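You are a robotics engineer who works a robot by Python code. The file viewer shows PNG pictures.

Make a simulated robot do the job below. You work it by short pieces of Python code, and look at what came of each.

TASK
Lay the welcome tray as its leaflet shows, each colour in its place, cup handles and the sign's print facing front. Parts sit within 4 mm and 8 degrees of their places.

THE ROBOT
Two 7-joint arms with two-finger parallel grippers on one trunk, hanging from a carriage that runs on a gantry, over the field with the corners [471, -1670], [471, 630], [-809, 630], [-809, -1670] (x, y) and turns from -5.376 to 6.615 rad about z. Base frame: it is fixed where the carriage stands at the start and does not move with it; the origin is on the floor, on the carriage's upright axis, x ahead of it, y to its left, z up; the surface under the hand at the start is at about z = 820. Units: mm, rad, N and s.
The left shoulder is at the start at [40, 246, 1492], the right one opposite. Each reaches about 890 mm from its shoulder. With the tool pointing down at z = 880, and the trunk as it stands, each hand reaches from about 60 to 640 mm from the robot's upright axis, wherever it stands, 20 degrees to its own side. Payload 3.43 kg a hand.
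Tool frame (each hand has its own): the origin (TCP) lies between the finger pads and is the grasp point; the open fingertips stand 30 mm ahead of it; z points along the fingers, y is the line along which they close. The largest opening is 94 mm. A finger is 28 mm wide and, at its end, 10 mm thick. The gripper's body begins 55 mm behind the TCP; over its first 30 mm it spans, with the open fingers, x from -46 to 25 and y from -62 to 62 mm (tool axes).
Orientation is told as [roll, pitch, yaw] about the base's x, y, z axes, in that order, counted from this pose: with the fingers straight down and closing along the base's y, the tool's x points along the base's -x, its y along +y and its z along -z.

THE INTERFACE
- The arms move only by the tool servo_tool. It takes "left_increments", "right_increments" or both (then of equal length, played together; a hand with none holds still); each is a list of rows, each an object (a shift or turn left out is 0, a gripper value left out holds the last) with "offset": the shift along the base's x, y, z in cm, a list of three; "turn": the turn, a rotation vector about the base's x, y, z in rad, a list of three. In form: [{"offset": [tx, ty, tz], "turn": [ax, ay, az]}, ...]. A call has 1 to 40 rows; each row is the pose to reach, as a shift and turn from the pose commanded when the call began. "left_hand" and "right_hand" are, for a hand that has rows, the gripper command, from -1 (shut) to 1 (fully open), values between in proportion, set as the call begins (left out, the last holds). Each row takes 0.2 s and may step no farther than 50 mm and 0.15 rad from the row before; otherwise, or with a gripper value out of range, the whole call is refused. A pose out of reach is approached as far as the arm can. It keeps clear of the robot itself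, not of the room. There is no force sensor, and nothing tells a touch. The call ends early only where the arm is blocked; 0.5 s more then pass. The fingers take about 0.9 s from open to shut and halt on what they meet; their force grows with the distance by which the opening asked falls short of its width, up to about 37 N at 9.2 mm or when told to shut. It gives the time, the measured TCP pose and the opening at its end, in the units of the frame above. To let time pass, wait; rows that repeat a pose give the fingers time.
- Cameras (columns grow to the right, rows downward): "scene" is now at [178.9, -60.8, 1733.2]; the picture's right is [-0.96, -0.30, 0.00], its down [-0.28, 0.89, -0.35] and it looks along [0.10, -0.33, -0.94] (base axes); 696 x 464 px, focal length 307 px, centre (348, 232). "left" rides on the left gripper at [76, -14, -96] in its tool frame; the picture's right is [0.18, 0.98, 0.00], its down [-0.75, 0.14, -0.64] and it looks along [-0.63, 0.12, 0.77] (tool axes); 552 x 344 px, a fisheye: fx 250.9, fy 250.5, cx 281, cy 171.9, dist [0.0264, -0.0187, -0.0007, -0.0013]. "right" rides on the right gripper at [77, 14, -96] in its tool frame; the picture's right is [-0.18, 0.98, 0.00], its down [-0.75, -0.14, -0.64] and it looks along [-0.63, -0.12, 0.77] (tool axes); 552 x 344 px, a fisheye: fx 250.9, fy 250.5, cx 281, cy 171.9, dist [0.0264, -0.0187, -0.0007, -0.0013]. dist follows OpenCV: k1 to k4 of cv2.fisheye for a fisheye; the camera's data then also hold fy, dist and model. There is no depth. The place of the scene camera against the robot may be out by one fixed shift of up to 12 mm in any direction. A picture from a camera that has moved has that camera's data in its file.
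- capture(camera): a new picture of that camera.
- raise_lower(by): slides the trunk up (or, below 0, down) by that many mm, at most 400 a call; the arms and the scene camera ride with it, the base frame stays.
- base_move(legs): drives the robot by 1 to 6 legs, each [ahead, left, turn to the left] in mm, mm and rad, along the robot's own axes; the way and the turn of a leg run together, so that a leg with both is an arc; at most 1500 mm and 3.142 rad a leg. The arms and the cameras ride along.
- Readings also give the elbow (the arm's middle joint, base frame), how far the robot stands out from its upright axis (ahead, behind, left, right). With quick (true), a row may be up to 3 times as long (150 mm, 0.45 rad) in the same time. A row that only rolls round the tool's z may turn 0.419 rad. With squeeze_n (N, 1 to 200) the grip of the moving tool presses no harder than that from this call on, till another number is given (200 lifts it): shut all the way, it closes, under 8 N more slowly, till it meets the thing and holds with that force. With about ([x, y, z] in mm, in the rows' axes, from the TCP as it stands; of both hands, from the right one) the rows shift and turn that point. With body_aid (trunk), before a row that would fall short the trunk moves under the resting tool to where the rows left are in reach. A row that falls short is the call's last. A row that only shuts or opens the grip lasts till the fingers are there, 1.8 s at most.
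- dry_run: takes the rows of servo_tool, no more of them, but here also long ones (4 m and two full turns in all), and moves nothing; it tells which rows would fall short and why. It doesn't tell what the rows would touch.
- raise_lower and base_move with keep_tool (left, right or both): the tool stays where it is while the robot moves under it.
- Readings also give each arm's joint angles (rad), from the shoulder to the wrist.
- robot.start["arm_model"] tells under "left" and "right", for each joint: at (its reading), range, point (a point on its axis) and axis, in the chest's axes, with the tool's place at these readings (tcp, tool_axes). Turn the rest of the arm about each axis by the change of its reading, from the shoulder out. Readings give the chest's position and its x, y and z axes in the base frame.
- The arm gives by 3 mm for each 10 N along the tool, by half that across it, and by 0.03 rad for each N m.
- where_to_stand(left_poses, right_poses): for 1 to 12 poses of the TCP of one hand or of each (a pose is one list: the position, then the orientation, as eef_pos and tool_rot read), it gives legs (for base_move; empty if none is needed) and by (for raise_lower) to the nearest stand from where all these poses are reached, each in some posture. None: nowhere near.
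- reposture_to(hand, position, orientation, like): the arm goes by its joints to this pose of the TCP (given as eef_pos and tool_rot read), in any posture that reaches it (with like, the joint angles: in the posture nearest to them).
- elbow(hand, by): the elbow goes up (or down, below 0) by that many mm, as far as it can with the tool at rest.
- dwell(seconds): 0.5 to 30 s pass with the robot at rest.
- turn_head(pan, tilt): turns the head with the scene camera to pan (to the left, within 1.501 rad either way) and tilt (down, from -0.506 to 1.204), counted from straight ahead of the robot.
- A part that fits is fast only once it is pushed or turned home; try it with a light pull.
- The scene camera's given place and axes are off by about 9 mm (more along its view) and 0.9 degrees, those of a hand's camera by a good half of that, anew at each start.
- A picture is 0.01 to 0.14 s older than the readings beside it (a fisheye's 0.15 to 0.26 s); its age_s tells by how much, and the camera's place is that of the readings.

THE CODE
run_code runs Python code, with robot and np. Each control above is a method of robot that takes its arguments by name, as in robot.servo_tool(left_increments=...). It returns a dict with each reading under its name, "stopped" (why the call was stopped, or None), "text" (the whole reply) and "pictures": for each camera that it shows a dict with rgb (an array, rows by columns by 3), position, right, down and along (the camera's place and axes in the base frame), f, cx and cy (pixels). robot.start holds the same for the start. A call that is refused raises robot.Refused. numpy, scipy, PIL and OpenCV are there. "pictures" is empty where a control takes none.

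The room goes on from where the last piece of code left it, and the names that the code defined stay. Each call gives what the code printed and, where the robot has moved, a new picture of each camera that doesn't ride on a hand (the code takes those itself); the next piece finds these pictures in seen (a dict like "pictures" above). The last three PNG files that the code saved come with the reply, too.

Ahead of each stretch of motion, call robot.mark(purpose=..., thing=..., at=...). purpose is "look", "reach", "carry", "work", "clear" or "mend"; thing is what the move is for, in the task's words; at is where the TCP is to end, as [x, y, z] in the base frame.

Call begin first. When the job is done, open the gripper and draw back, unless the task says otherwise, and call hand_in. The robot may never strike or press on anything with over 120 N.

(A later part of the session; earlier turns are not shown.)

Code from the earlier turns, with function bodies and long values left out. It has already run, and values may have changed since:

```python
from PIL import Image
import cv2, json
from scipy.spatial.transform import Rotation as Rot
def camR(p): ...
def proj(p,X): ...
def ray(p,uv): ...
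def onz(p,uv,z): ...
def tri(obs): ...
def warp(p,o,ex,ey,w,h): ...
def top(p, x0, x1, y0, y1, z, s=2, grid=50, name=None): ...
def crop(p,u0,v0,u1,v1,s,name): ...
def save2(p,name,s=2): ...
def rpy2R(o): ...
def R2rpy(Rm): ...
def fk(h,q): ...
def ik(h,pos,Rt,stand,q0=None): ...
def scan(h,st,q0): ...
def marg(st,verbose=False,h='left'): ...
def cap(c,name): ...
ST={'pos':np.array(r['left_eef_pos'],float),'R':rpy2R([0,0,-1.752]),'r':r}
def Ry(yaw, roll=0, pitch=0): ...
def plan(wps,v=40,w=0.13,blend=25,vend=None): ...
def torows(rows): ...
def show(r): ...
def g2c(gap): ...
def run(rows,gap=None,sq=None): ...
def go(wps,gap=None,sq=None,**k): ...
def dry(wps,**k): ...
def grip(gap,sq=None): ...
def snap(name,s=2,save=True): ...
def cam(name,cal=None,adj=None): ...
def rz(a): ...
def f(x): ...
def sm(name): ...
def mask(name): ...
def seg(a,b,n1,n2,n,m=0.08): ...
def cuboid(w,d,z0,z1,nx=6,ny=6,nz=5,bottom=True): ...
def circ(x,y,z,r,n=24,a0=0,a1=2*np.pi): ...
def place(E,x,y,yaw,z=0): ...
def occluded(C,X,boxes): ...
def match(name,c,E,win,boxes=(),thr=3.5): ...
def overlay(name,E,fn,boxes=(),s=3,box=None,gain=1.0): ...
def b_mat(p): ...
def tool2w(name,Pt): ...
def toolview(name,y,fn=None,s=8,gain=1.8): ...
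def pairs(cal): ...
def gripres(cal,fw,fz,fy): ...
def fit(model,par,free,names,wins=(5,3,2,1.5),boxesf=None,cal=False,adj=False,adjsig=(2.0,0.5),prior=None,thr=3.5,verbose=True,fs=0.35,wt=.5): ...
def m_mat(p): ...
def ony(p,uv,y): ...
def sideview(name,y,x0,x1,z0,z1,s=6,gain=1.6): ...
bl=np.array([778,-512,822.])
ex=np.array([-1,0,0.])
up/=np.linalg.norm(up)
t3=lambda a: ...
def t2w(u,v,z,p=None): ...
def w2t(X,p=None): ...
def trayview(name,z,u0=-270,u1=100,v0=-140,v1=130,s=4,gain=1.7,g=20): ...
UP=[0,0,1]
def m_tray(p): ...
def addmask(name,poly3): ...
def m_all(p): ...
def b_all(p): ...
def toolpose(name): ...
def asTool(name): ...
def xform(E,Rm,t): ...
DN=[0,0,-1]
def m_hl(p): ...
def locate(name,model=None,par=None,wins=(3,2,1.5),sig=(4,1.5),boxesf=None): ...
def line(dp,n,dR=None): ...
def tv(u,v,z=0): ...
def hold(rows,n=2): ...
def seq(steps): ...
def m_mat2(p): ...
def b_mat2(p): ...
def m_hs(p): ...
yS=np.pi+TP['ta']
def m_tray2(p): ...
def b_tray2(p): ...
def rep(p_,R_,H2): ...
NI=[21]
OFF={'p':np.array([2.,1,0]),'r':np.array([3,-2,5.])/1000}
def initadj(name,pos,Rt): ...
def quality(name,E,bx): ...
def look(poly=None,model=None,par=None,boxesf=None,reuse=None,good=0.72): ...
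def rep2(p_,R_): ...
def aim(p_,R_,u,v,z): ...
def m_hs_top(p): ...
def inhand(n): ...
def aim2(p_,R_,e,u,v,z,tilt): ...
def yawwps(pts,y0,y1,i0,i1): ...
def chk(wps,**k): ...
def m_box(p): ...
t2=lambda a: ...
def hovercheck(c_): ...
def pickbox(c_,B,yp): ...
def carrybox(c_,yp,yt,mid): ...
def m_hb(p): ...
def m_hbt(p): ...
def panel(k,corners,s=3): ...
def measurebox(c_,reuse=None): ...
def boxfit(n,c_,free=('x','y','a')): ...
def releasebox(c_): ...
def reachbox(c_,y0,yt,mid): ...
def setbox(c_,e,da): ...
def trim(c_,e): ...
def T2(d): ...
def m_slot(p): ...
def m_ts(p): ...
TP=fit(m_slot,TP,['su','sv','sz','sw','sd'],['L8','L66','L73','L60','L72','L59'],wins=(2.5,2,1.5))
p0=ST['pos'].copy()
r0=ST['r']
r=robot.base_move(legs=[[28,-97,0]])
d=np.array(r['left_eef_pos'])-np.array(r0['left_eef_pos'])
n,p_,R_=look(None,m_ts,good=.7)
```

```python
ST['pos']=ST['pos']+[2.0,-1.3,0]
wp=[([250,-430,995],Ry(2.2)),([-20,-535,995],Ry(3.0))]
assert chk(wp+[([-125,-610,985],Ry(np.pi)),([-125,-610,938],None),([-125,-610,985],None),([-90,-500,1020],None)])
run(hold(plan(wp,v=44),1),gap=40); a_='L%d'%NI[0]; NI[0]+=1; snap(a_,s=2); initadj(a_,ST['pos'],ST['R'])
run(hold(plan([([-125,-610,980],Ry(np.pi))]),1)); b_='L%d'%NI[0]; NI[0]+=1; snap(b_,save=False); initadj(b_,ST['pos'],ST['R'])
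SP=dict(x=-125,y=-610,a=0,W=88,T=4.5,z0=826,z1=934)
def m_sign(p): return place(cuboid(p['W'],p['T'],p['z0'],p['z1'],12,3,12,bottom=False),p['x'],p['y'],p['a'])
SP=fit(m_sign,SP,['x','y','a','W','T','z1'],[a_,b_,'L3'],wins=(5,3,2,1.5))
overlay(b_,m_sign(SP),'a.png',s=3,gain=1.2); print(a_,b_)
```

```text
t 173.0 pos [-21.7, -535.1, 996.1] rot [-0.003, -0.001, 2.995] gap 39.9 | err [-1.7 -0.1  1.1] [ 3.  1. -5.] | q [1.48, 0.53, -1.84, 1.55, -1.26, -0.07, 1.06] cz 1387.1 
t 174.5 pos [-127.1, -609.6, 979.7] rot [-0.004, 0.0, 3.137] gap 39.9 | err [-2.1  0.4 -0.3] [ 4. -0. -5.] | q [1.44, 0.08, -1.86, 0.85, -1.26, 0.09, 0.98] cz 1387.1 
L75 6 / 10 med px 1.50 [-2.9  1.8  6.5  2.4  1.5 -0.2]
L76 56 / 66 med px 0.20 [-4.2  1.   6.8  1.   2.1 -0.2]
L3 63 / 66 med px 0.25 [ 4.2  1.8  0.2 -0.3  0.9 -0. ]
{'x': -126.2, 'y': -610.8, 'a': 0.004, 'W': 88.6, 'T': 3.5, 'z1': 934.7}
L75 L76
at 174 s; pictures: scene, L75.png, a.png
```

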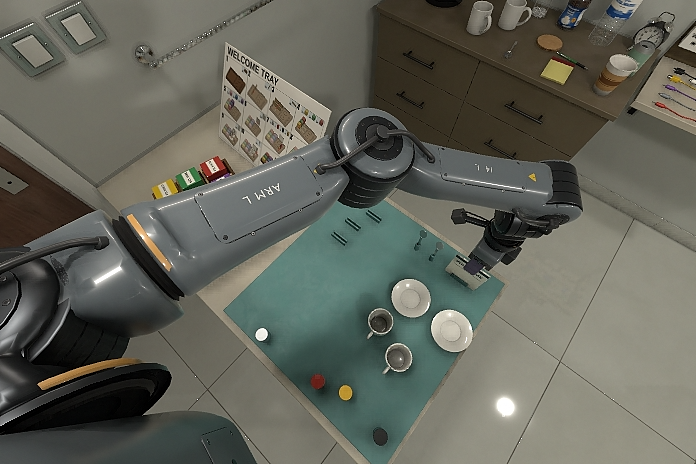

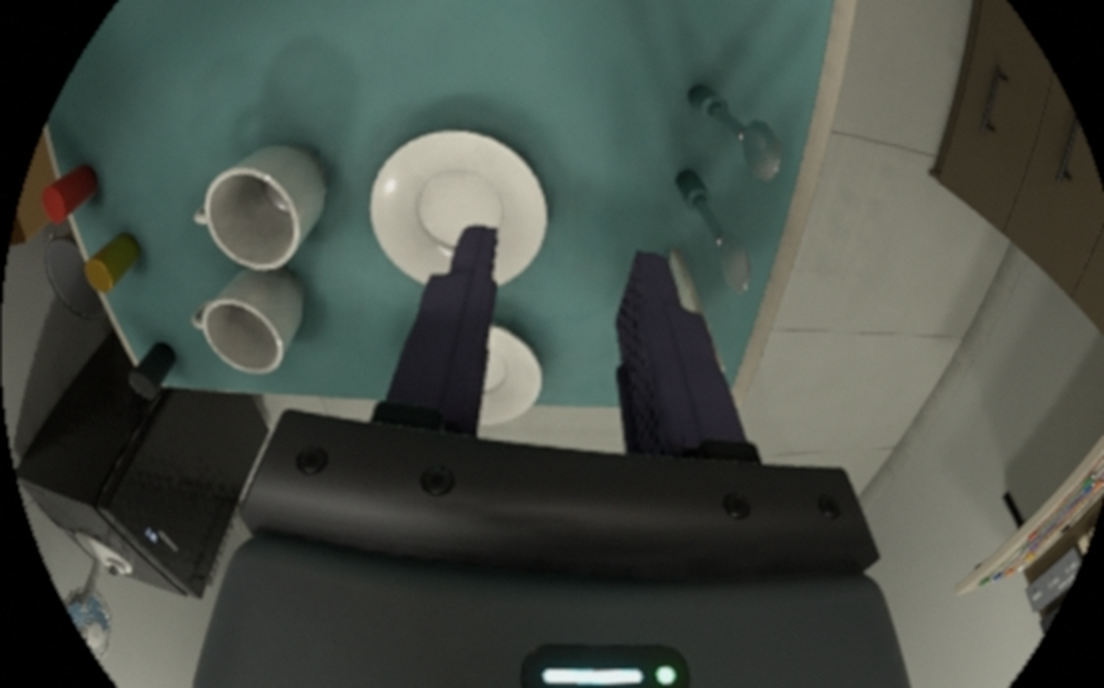

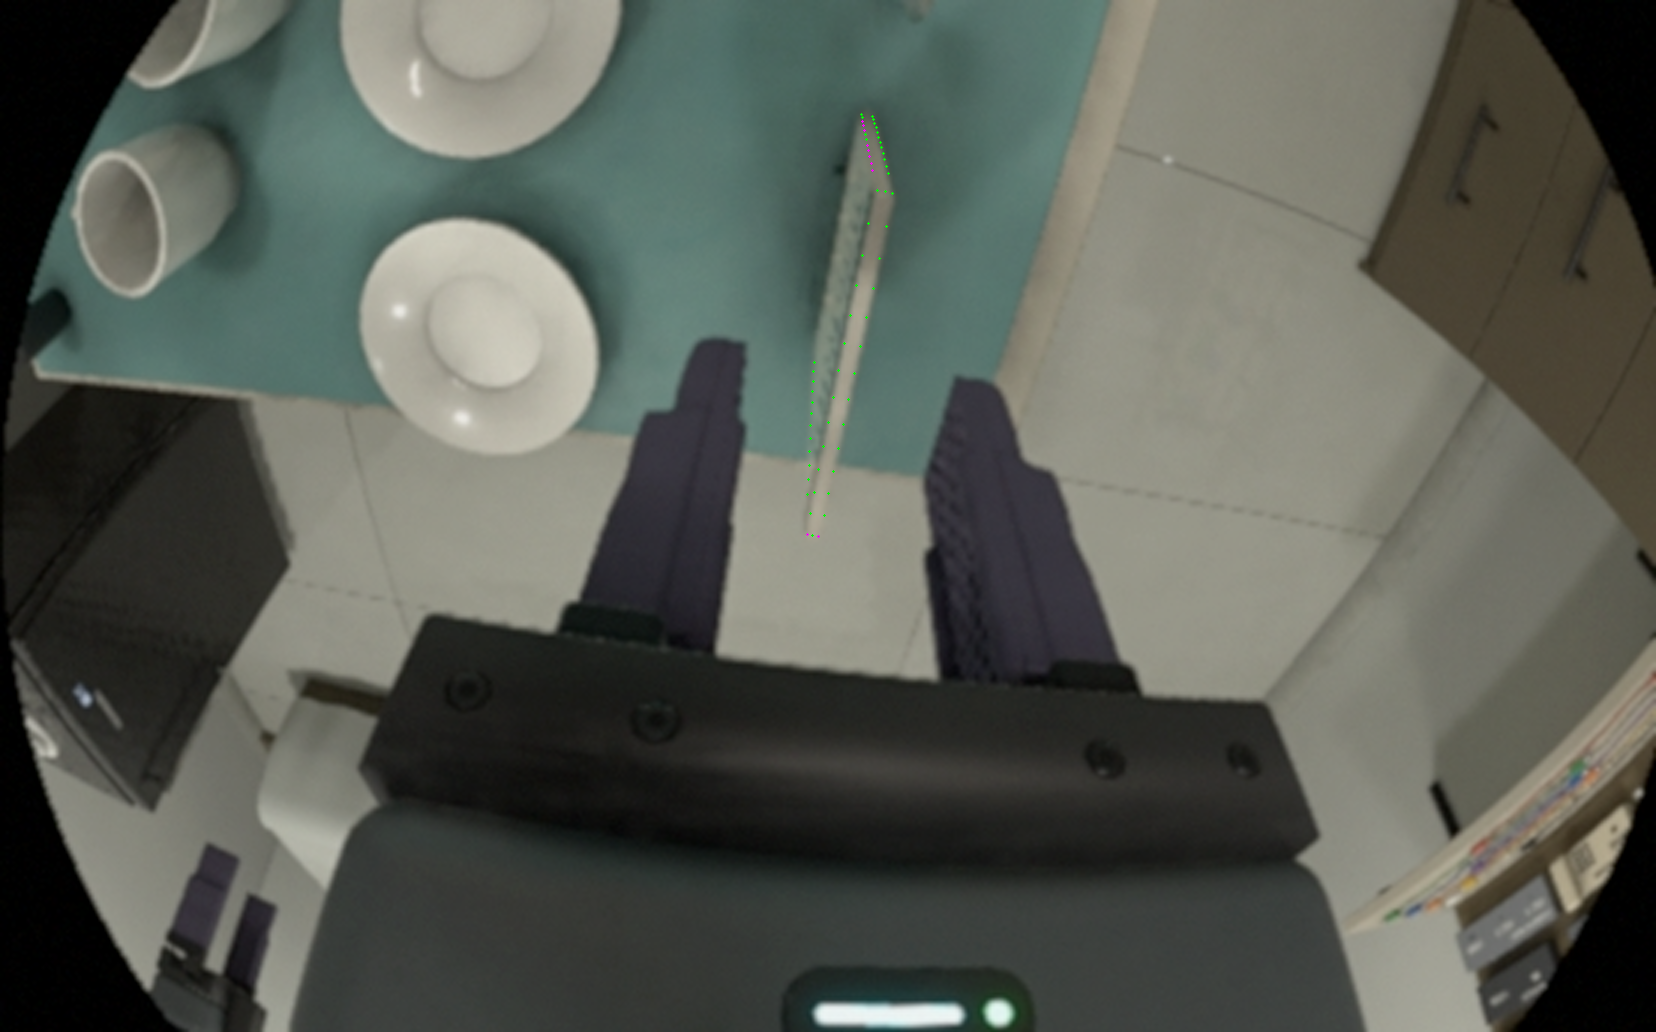

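```python
go([([SP['x'],SP['y'],932],Ry(np.pi+.003))],v=22)
grip(0,sq=200); n='L%d'%NI[0]; NI[0]+=1; snap(n,save=False); print(ST['r']['left_finger_gap']); assert 1.5<ST['r']['left_finger_gap']<5
def m_hsg(p):
    T=p['T']/2; e=p['e']; Hh=108.5; E=[]
    for sg in(-1,1): E.append(seg([18,sg*T,0],[e,sg*T,0],DN,DN,10))
    E.append(seg([10,-T,Hh],[e,-T,Hh],DN,DN,10))
    E.append(seg([e,-T,0],[e,T,0],DN,DN,4,.3)); E.append(seg([e,-T,Hh],[e,T,Hh],DN,DN,3,.3))
    E.append(seg([e,T,0],[e,T,Hh],DN,DN,14,.08))
    return xform(np.vstack(E),Rot.from_euler('xyz',[p['ra'],p['pa'],0]).as_matrix(),[0,p['y'],p['z']])
HG=dict(T=3.6,e=44.3,ra=0,pa=0,y=0,z=-2.7)
H4=fit(m_hsg,HG,['e','y','ra','T','pa'],[asTool(n)],wins=(4,2,1.5))
robot.mark(purpose="carry",thing="sign",at=t2w(TP['su'],TP['sv'],934).round().tolist())
p0=ST['pos'].copy(); tg=t2w(TP['su'],TP['sv'],0)-[2,0.5,0]
wp=[(p0+[0,0,28],None,14),(p0+[12,55,70],None,35),([0,-490,1008],Ry(3.08),42),(tg+[-25,-8,1000],Ry(yS-.003),42),(tg+[0,0,966],None,20)]
assert chk(wp); run(hold(plan(wp),1)); OFF['p']=np.array([2,.5,1]); OFF['r']=np.zeros(3)
HELDG=[(850,100),(945,110),(945,370),(970,450),(1025,690),(700,660),(745,420),(775,345),(800,300)]
n,p_,R_=look(HELDG,m_ts); H4=fit(m_hsg,HG,['e','y','ra','T','pa'],[asTool(n)],wins=(3,2,1.5))
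def repg(p_,R_,H4):
    Rm=Rot.from_euler('xyz',[H4['ra'],H4['pa'],0]).as_matrix(); o=[w2t(p_+R_@(np.array([0,H4['y'],H4['z']])+Rm@[H4['e']-e,0,108.5])) for e in(0,44.3,88.6)]; print(*o,'slot',TP['su'].round(1),TP['sv'].round(1)); return o
o=repg(p_,R_,H4); overlay(n,m_ts(TP),'a.png',b_tray2(TP),s=3,gain=1.3); overlay(n+'t',m_hsg(H4),'b.png',s=7,box=(240,20,350,160),gain=1.3)
```

```text
t 175.7 pos [-128.1, -610.6, 931.4] rot [-0.004, 0.0, 3.137] gap 39.9 | err [-1.9  0.2 -0.6] [ 4. -0. -8.] | q [1.35, 0.01, -1.9, 0.69, -1.18, 0.11, 0.92] cz 1387.1 
t 176.6 pos [-128.2, -610.5, 931.3] rot [-0.005, -0.001, -3.138] gap 7.4 | err [-2.   0.3 -0.7] [5. 1. 1.] | q [1.35, 0.01, -1.9, 0.69, -1.19, 0.11, 0.92] cz 1387.1 
7.4
Traceback (most recent call last):
  File "code91", line 3, in <module>
    grip(0,sq=200); n='L%d'%NI[0]; NI[0]+=1; snap(n,save=False); print(ST['r']['left_finger_gap']); assert 1.5<ST['r']['left_finger_gap']<5
                                                                                                           ^^^^^^^^^^^^^^^^^^^^^^^^^^^^^^^^
AssertionError
at 177 s; pictures: scene
```

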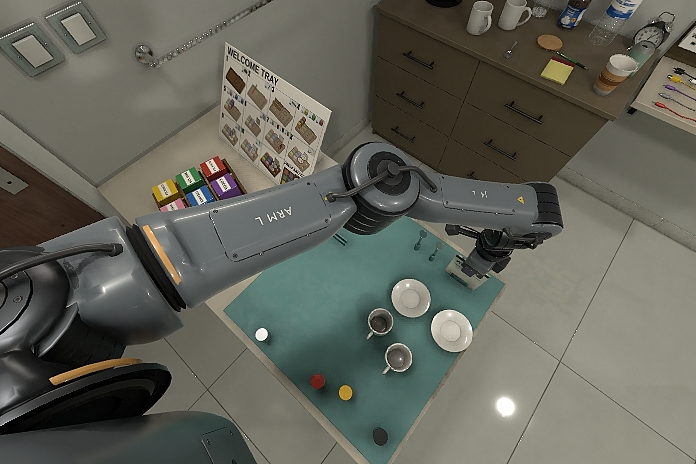

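```python
def m_hsg(p):
    T=p['T']/2; e=p['e']; Hh=108.5; E=[]
    for sg in(-1,1): E.append(seg([18,sg*T,0],[e,sg*T,0],DN,DN,10))
    E.append(seg([10,-T,Hh],[e,-T,Hh],DN,DN,10))
    E.append(seg([e,-T,0],[e,T,0],DN,DN,4,.3)); E.append(seg([e,-T,Hh],[e,T,Hh],DN,DN,3,.3))
    E.append(seg([e,T,0],[e,T,Hh],DN,DN,14,.08))
    return xform(np.vstack(E),Rot.from_euler('xyz',[p['ra'],p['pa'],0]).as_matrix(),[0,p['y'],p['z']])
HG=dict(T=3.6,e=44.3,ra=0,pa=0,y=0,z=-2.7)
H4=fit(m_hsg,HG,['e','y','ra','T','pa'],[asTool(n)],wins=(4,2,1.5))
overlay(n+'t',m_hsg(H4),'b.png',s=6,box=(220,20,360,230),gain=1.7)
```

```text
L77t 51 / 51 med px 0.11 
{'e': 43.5, 'y': 0.0, 'ra': 0.004, 'T': 3.7, 'pa': -0.005}
at 177 s; pictures: b.png
```

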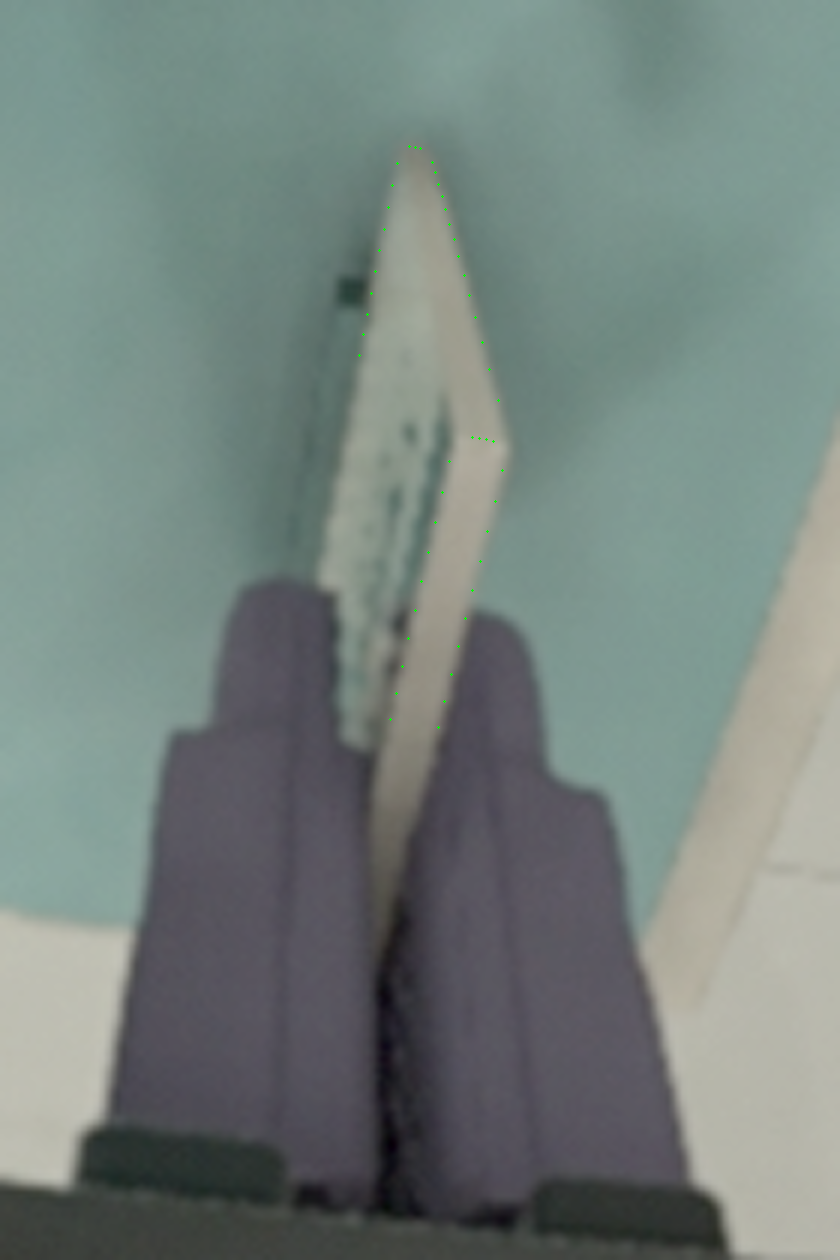

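```python
robot.mark(purpose="carry",thing="sign",at=t2w(TP['su'],TP['sv'],934).round().tolist())
p0=ST['pos'].copy(); tg=t2w(TP['su'],TP['sv'],0)-[2,0.5,0]
wp=[(p0+[0,0,28],None,14),(p0+[12,55,70],None,35),([0,-490,1008],Ry(3.08),42),(tg+[-25,-8,1000],Ry(yS-.003),42),(tg+[0,0,965],None,20)]
assert chk(wp); run(hold(plan(wp),1)); OFF['p']=np.array([2,.5,1]); OFF['r']=np.zeros(3)
HELDG=[(850,100),(945,110),(945,370),(970,450),(1025,690),(700,660),(745,420),(775,345),(800,300)]
n,p_,R_=look(HELDG,m_ts); H4=fit(m_hsg,HG,['e','y','ra','T','pa'],[asTool(n)],wins=(3,2,1.5))
def repg(p_,R_,H4):
    Rm=Rot.from_euler('xyz',[H4['ra'],H4['pa'],0]).as_matrix(); o=[w2t(p_+R_@(np.array([0,H4['y'],H4['z']])+Rm@[H4['e']-e,0,108.5])) for e in(0,44.3,88.6)]; print(*o,'slot',TP['su'].round(1),TP['sv'].round(1)); return o
o=repg(p_,R_,H4); overlay(n,m_ts(TP),'a.png',b_tray2(TP),s=3,gain=1.3); overlay(n+'t',m_hsg(H4),'b.png',s=7,box=(240,20,350,160),gain=1.3)
```

```text
t 181.3 pos [430.4, -404.2, 965.7] rot [-0.001, 0.0, 2.892] gap 7.4 | err [-2.6  0.8  0.7] [ 1. -0.  2.] | q [1.48, 1.64, -2.0, 1.7, -1.06, -0.06, -0.02] cz 1386.9 
L78 q 0.74 tool [ 432.7 -404.1  965.3] rp [-4.7  1.9] yaw 2.8953 | -cmd [-0.3  0.9  0.3] [ 4.1 -3.   5.7]
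L78t 43 / 51 med px 0.14 
{'e': 43.7, 'y': -0.1, 'ra': 0.001, 'T': 3.9, 'pa': -0.002}
[-102.2 -125.5  859.5] [-146.5 -125.7  859.5] [-190.8 -125.8  859.5] slot -143.5 -126.2
at 181 s; pictures: scene, a.png, b.png
```

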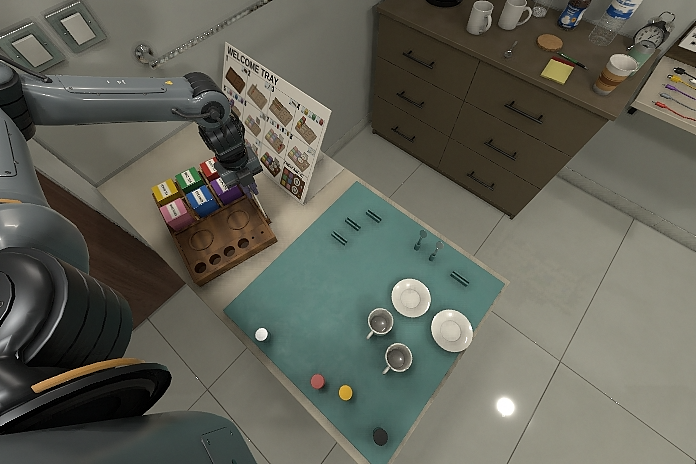

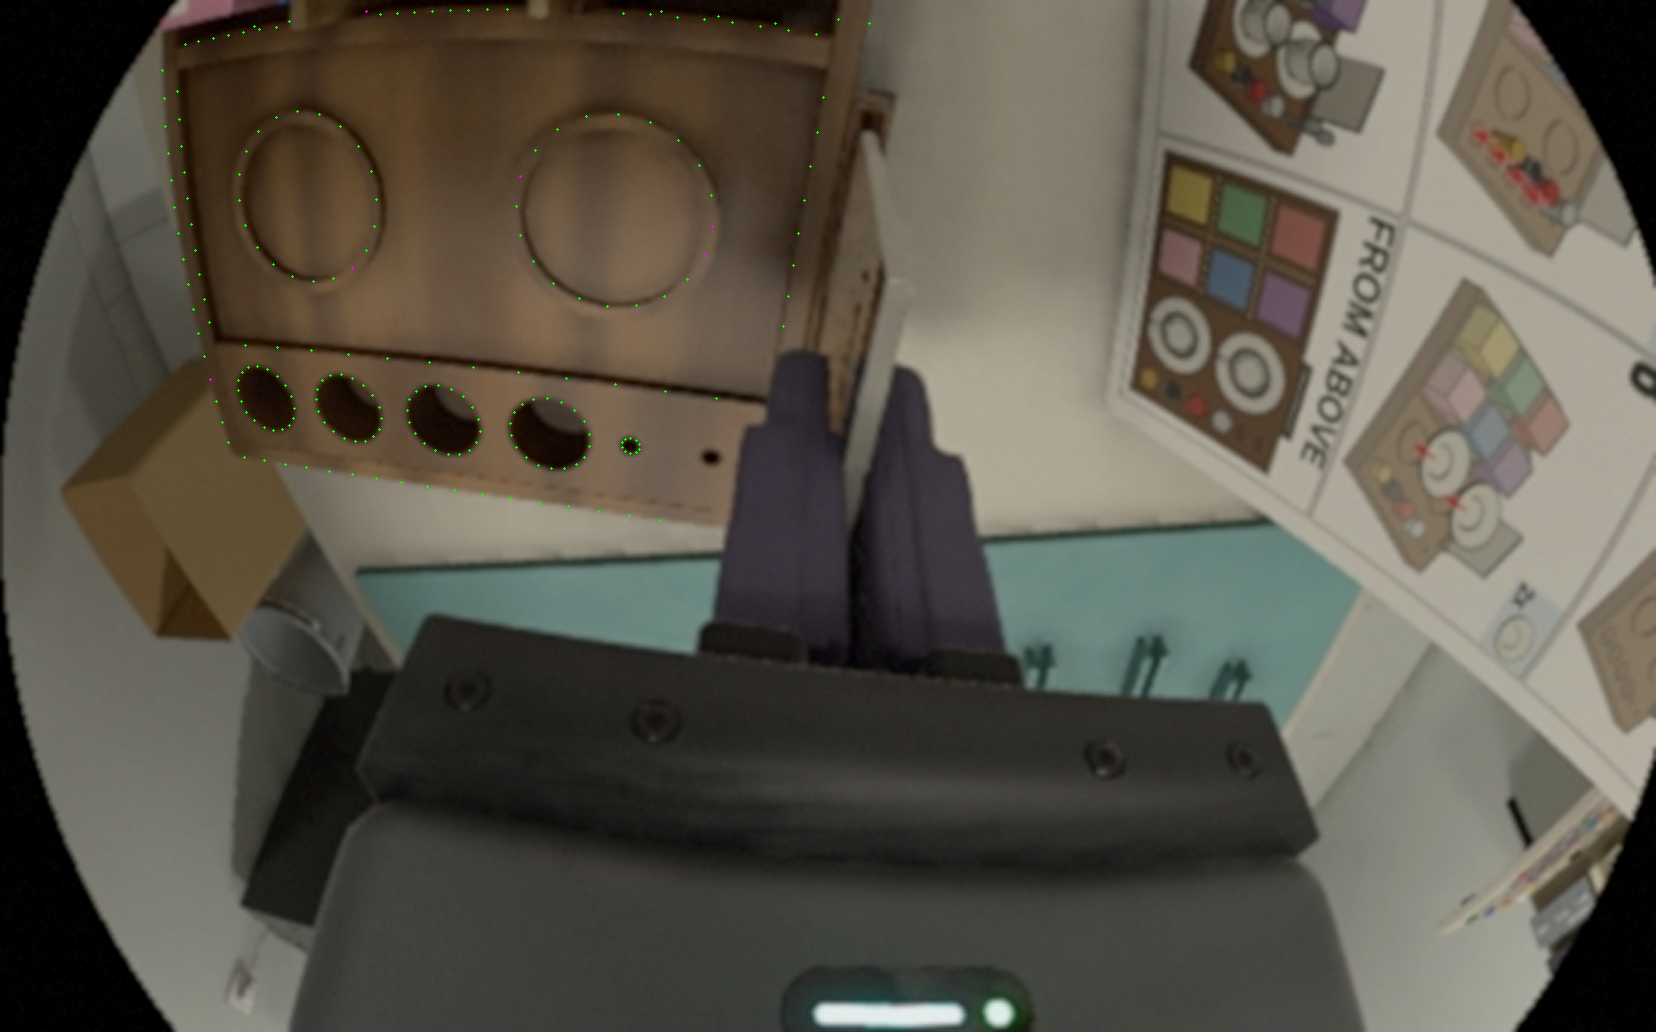

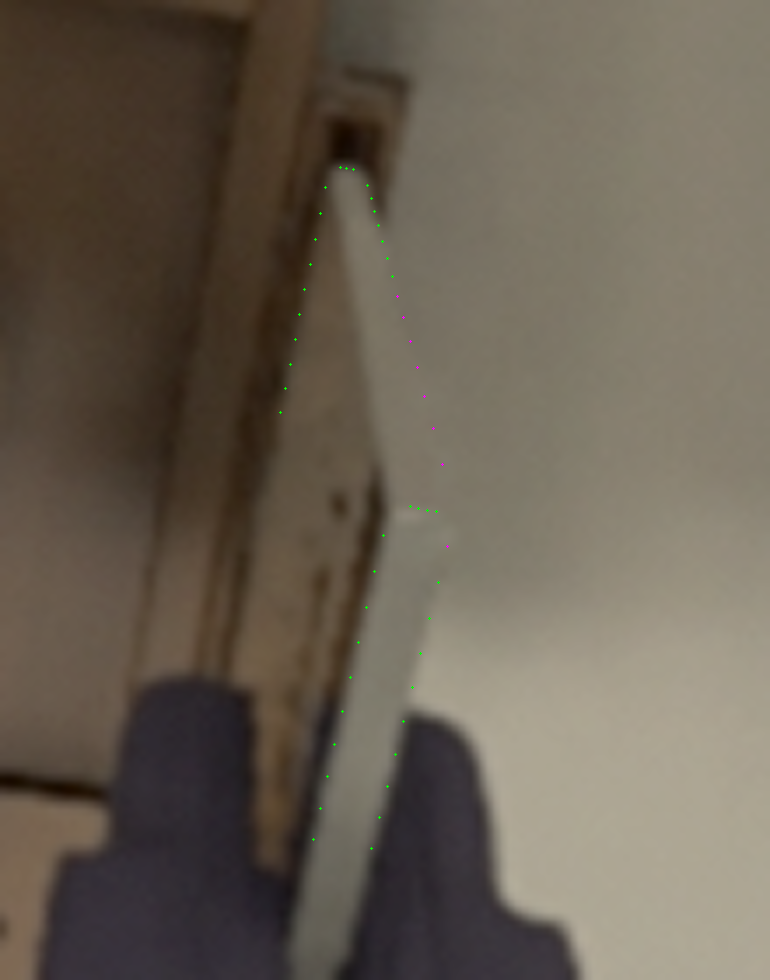

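```python
run(hold(seq([(tv(3.0,-0.5,-6),2,[0,0,-.002])]),2))
n,p_,R_=look(HELDG,m_ts); o=repg(p_,R_,H4); du,dv=TP['su']-o[1][0],TP['sv']-o[1][1]
assert abs(du)<2 and abs(dv)<1.5
robot.mark(purpose="work",thing="sign",at=t2w(TP['su'],TP['sv'],932).round().tolist())
run(hold(seq([(tv(du,dv,-1),1),([0,0,-5],2)]),2))
n,p_,R_=look(HELDG,m_ts); H5=fit(m_hsg,HG,['e','y','ra','T','pa'],[asTool(n)],wins=(3,2,1.5)); o=repg(p_,R_,H4)
overlay(n,None,'b.png',s=7,box=(240,20,350,160),gain=1.3)
```

```text
t 182.2 pos [433.9, -405.7, 959.9] rot [0.001, -0.001, 2.891] gap 7.4 | err [-1.9  0.5  0.9] [-1.  1.  3.] | q [1.47, 1.62, -2.0, 1.68, -1.04, -0.05, -0.03] cz 1386.9 
L79 q 0.74 tool [ 437.1 -406.5  960. ] rp [-0.7  1.1] yaw 2.8964 | -cmd [ 1.3 -0.3  1. ] [ 0.4 -1.2  8.8]
[ -97.4 -127.2  854.2] [-141.7 -127.3  854.2] [-186.  -127.5  854.3] slot -143.5 -126.2
t 183.3 pos [432.8, -406.1, 952.4] rot [0.004, 0.006, 2.887] gap 7.4 | err [-1.6 -1.5 -0.6] [-5. -5. -1.] | q [1.46, 1.62, -2.02, 1.68, -1.01, -0.06, -0.03] cz 1386.8 
L80 q 0.73 tool [ 435.5 -404.9  952.2] rp [0.7 8.7] yaw 2.8909 | -cmd [ 1.1 -0.3 -0.8] [-2.9 -8.2  3.3]
L80t 48 / 51 med px 0.11 
{'e': 43.6, 'y': -0.0, 'ra': 0.0, 'T': 3.9, 'pa': -0.012}
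[ -98.6 -126.4  846.7] [-142.9 -126.3  846.4] [-187.2 -126.3  846.2] slot -143.5 -126.2
at 183 s; pictures: scene, b.png
```

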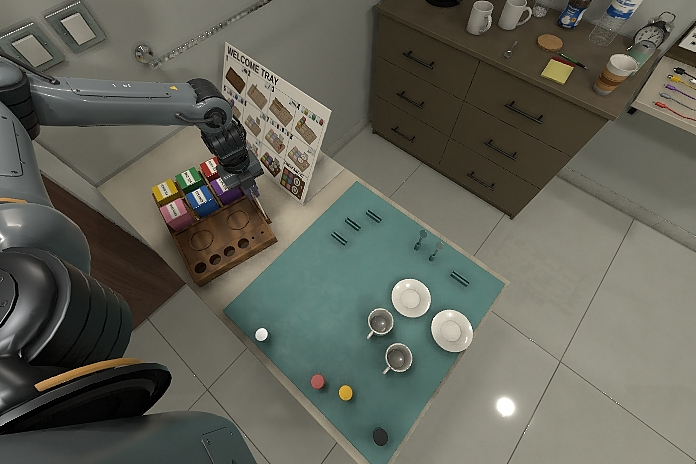

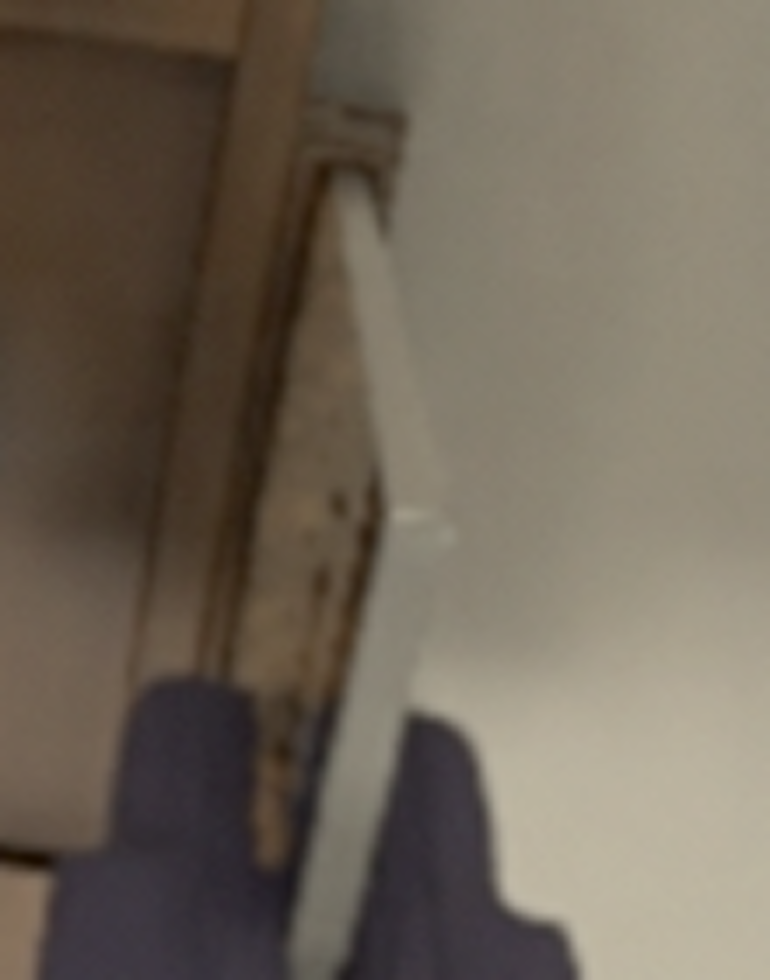

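```python
run(hold(seq([(tv(-0.4,0,-15),2),([0,0,-7.5],2)]),2))
n,p_,R_=look(HELDG,m_ts); H5=fit(m_hsg,HG,['e','y','ra','T','pa'],[asTool(n)],wins=(3,2,1.5)); o=repg(p_,R_,H4)
overlay(n,None,'b.png',s=2,gain=1.3)
```

```text
t 184.6 pos [432.4, -406.6, 940.8] rot [0.006, 0.002, 2.885] gap 7.4 | err [-1.6 -2.1 10.3] [-6. -0. -3.] | q [1.42, 1.59, -2.03, 1.66, -0.96, -0.04, -0.02] cz 1386.4 
L81 q 0.74 tool [ 436.  -407.1  939.7] rp [2.6 3. ] yaw 2.8911 | -cmd [ 2.1 -2.6  9.2] [-3.3 -2.3  3.5]
L81t 37 / 51 med px 0.16 
{'e': 43.8, 'y': 0.0, 'ra': 0.018, 'T': 4.1, 'pa': 0.009}
[ -98.2 -128.6  833.9] [-142.5 -128.5  833.9] [-186.8 -128.5  833.8] slot -143.5 -126.2
at 185 s; pictures: scene, b.png
```

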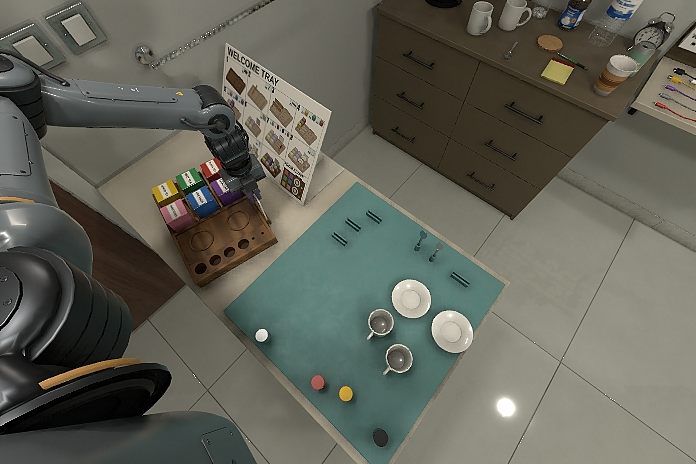

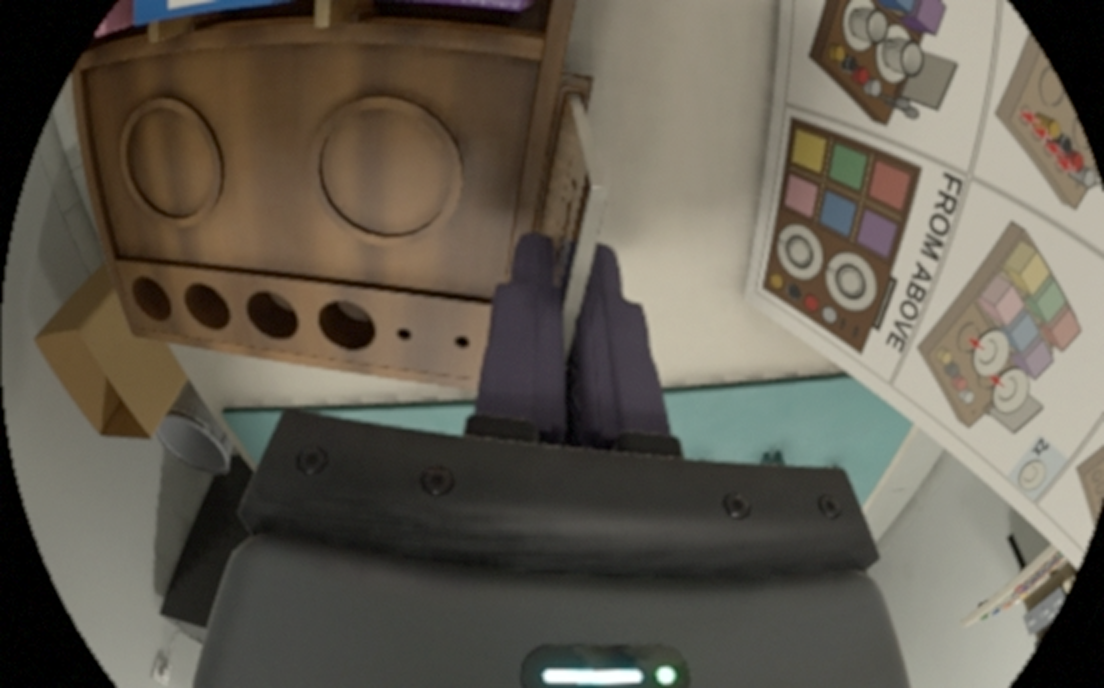

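```python
run(hold(seq([([0,0,8.5],2)]),2))
n,p_,R_=look(HELDG,m_ts); H5=fit(m_hsg,HG,['e','y','ra','T','pa'],[asTool(n)],wins=(3,2,1.5)); o=repg(p_,R_,H4)
def tside(name,v,u0,u1,z0,z1,s=10,gain=2):
    Rm=rz(TP['ta']); im=warp(cam(name),t2w(u1,v,z1),-Rm[:,0]/s,[0,0,-1/s],(u1-u0)*s,(z1-z0)*s); im=np.clip(255*(im/255.)**(1/gain),0,255).astype(np.uint8)
    for z in range(int(np.ceil(z0/5)*5),z1,5): cv2.putText(im,str(z),(0,(z1-z)*s+4),0,.4,(255,255,0),1); cv2.line(im,(30,(z1-z)*s),(40,(z1-z)*s),(255,255,0),1)
    return im
TP.update(jf=834)
def m_jf(p):
    E=[circ(p['uh'],p['vh']+k*p['dv'],p['jf'],p['rh'],40) for k in range(4)]; return place(np.vstack(E),p['tx'],p['ty'],p['ta'])
Image.fromarray(np.vstack([trayview(k,z,-245,-85,-140,-20,s=4,g=10,gain=1.8) for k,z in[('L8',834),('L74',834)]])).save('a.png')
Image.fromarray(np.vstack([np.hstack([trayview(k,z,-245,-195,-60,-10,s=7,g=10,gain=1.8) for k in['L8','L9','L66','L74']]) for z in(834,828)])).save('b.png')
```

```text
t 185.5 pos [432.4, -403.9, 940.3] rot [0.006, 0.006, 2.888] gap 7.4 | err [-1.6  0.6  1.3] [-7. -4.  0.] | q [1.42, 1.6, -2.03, 1.66, -0.96, -0.06, -0.02] cz 1386.2 
L82 q 0.75 tool [ 436.1 -404.5  940.2] rp [3.3 8. ] yaw 2.8923 | -cmd [2.1 0.1 1.2] [-5.2 -6.9  4.6]
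L82t 42 / 51 med px 0.08 
{'e': 43.1, 'y': 0.2, 'ra': -0.006, 'T': 4.0, 'pa': -0.036}
[ -98.2 -126.   834.6] [-142.5 -126.   834.4] [-186.8 -126.   834.1] slot -143.5 -126.2
at 186 s; pictures: scene, a.png, b.png
```

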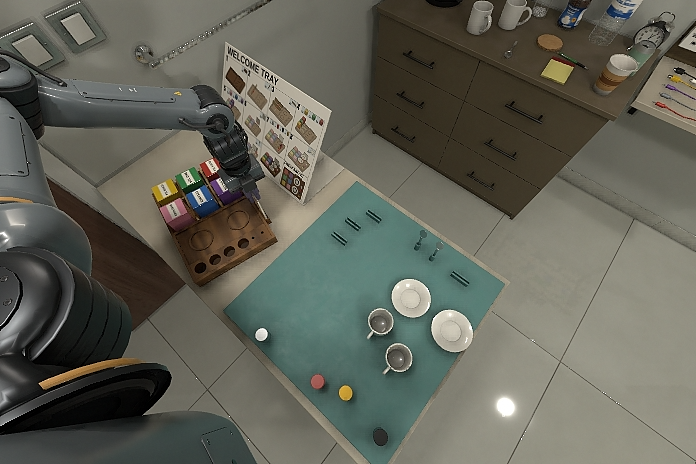

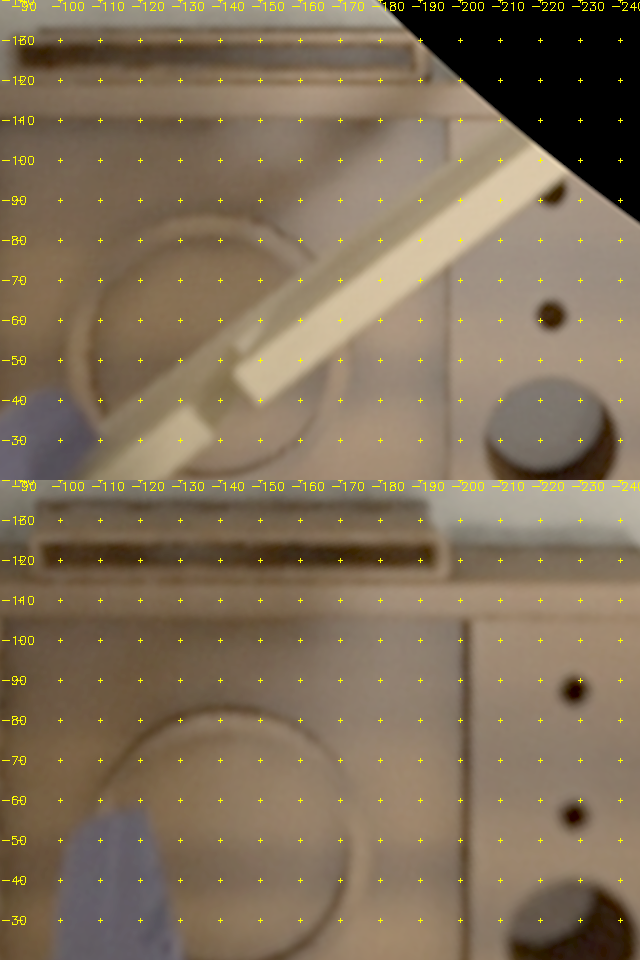

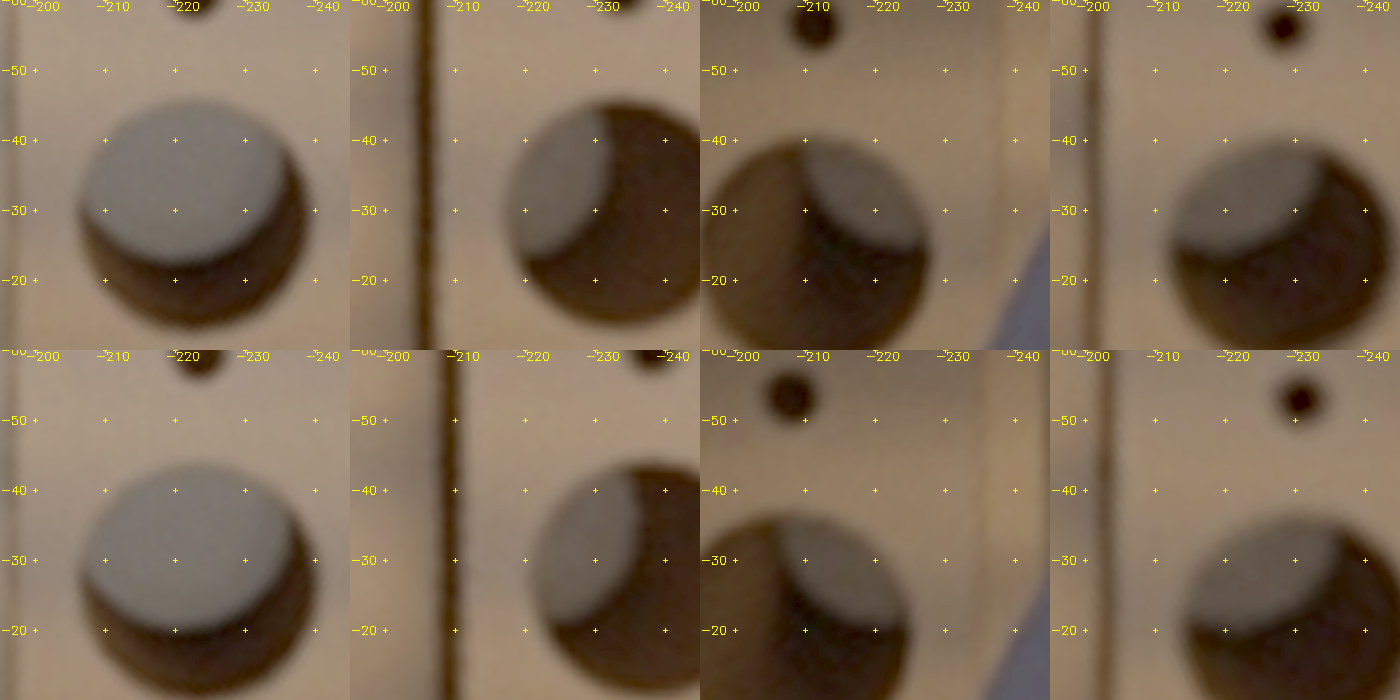

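```python
def lv(k,x0,y1,w,h,s): return np.clip(255*(warp(cam(k),bl+ex*x0+up*y1,ex/s,-up/s,s*w,s*h)/255.)**(1/1.5),0,255).astype(np.uint8)
im=lv('L8',200,80,105,80,14)
for x in range(0,im.shape[1],100): cv2.putText(im,str(x),(x,12),0,.4,(255,0,0),1)
for y in range(100,im.shape[0],100):
    cv2.putText(im,str(y),(0,y),0,.4,(255,0,0),1)
    for x in range(100,im.shape[1],100): cv2.drawMarker(im,(x,y),(255,0,0),cv2.MARKER_CROSS,5,1)
Image.fromarray(im).save('a.png')
Image.fromarray(lv('L82',300,100,115,100,12)).save('b.png')
```

```text
at 186 s; pictures: a.png, b.png
```

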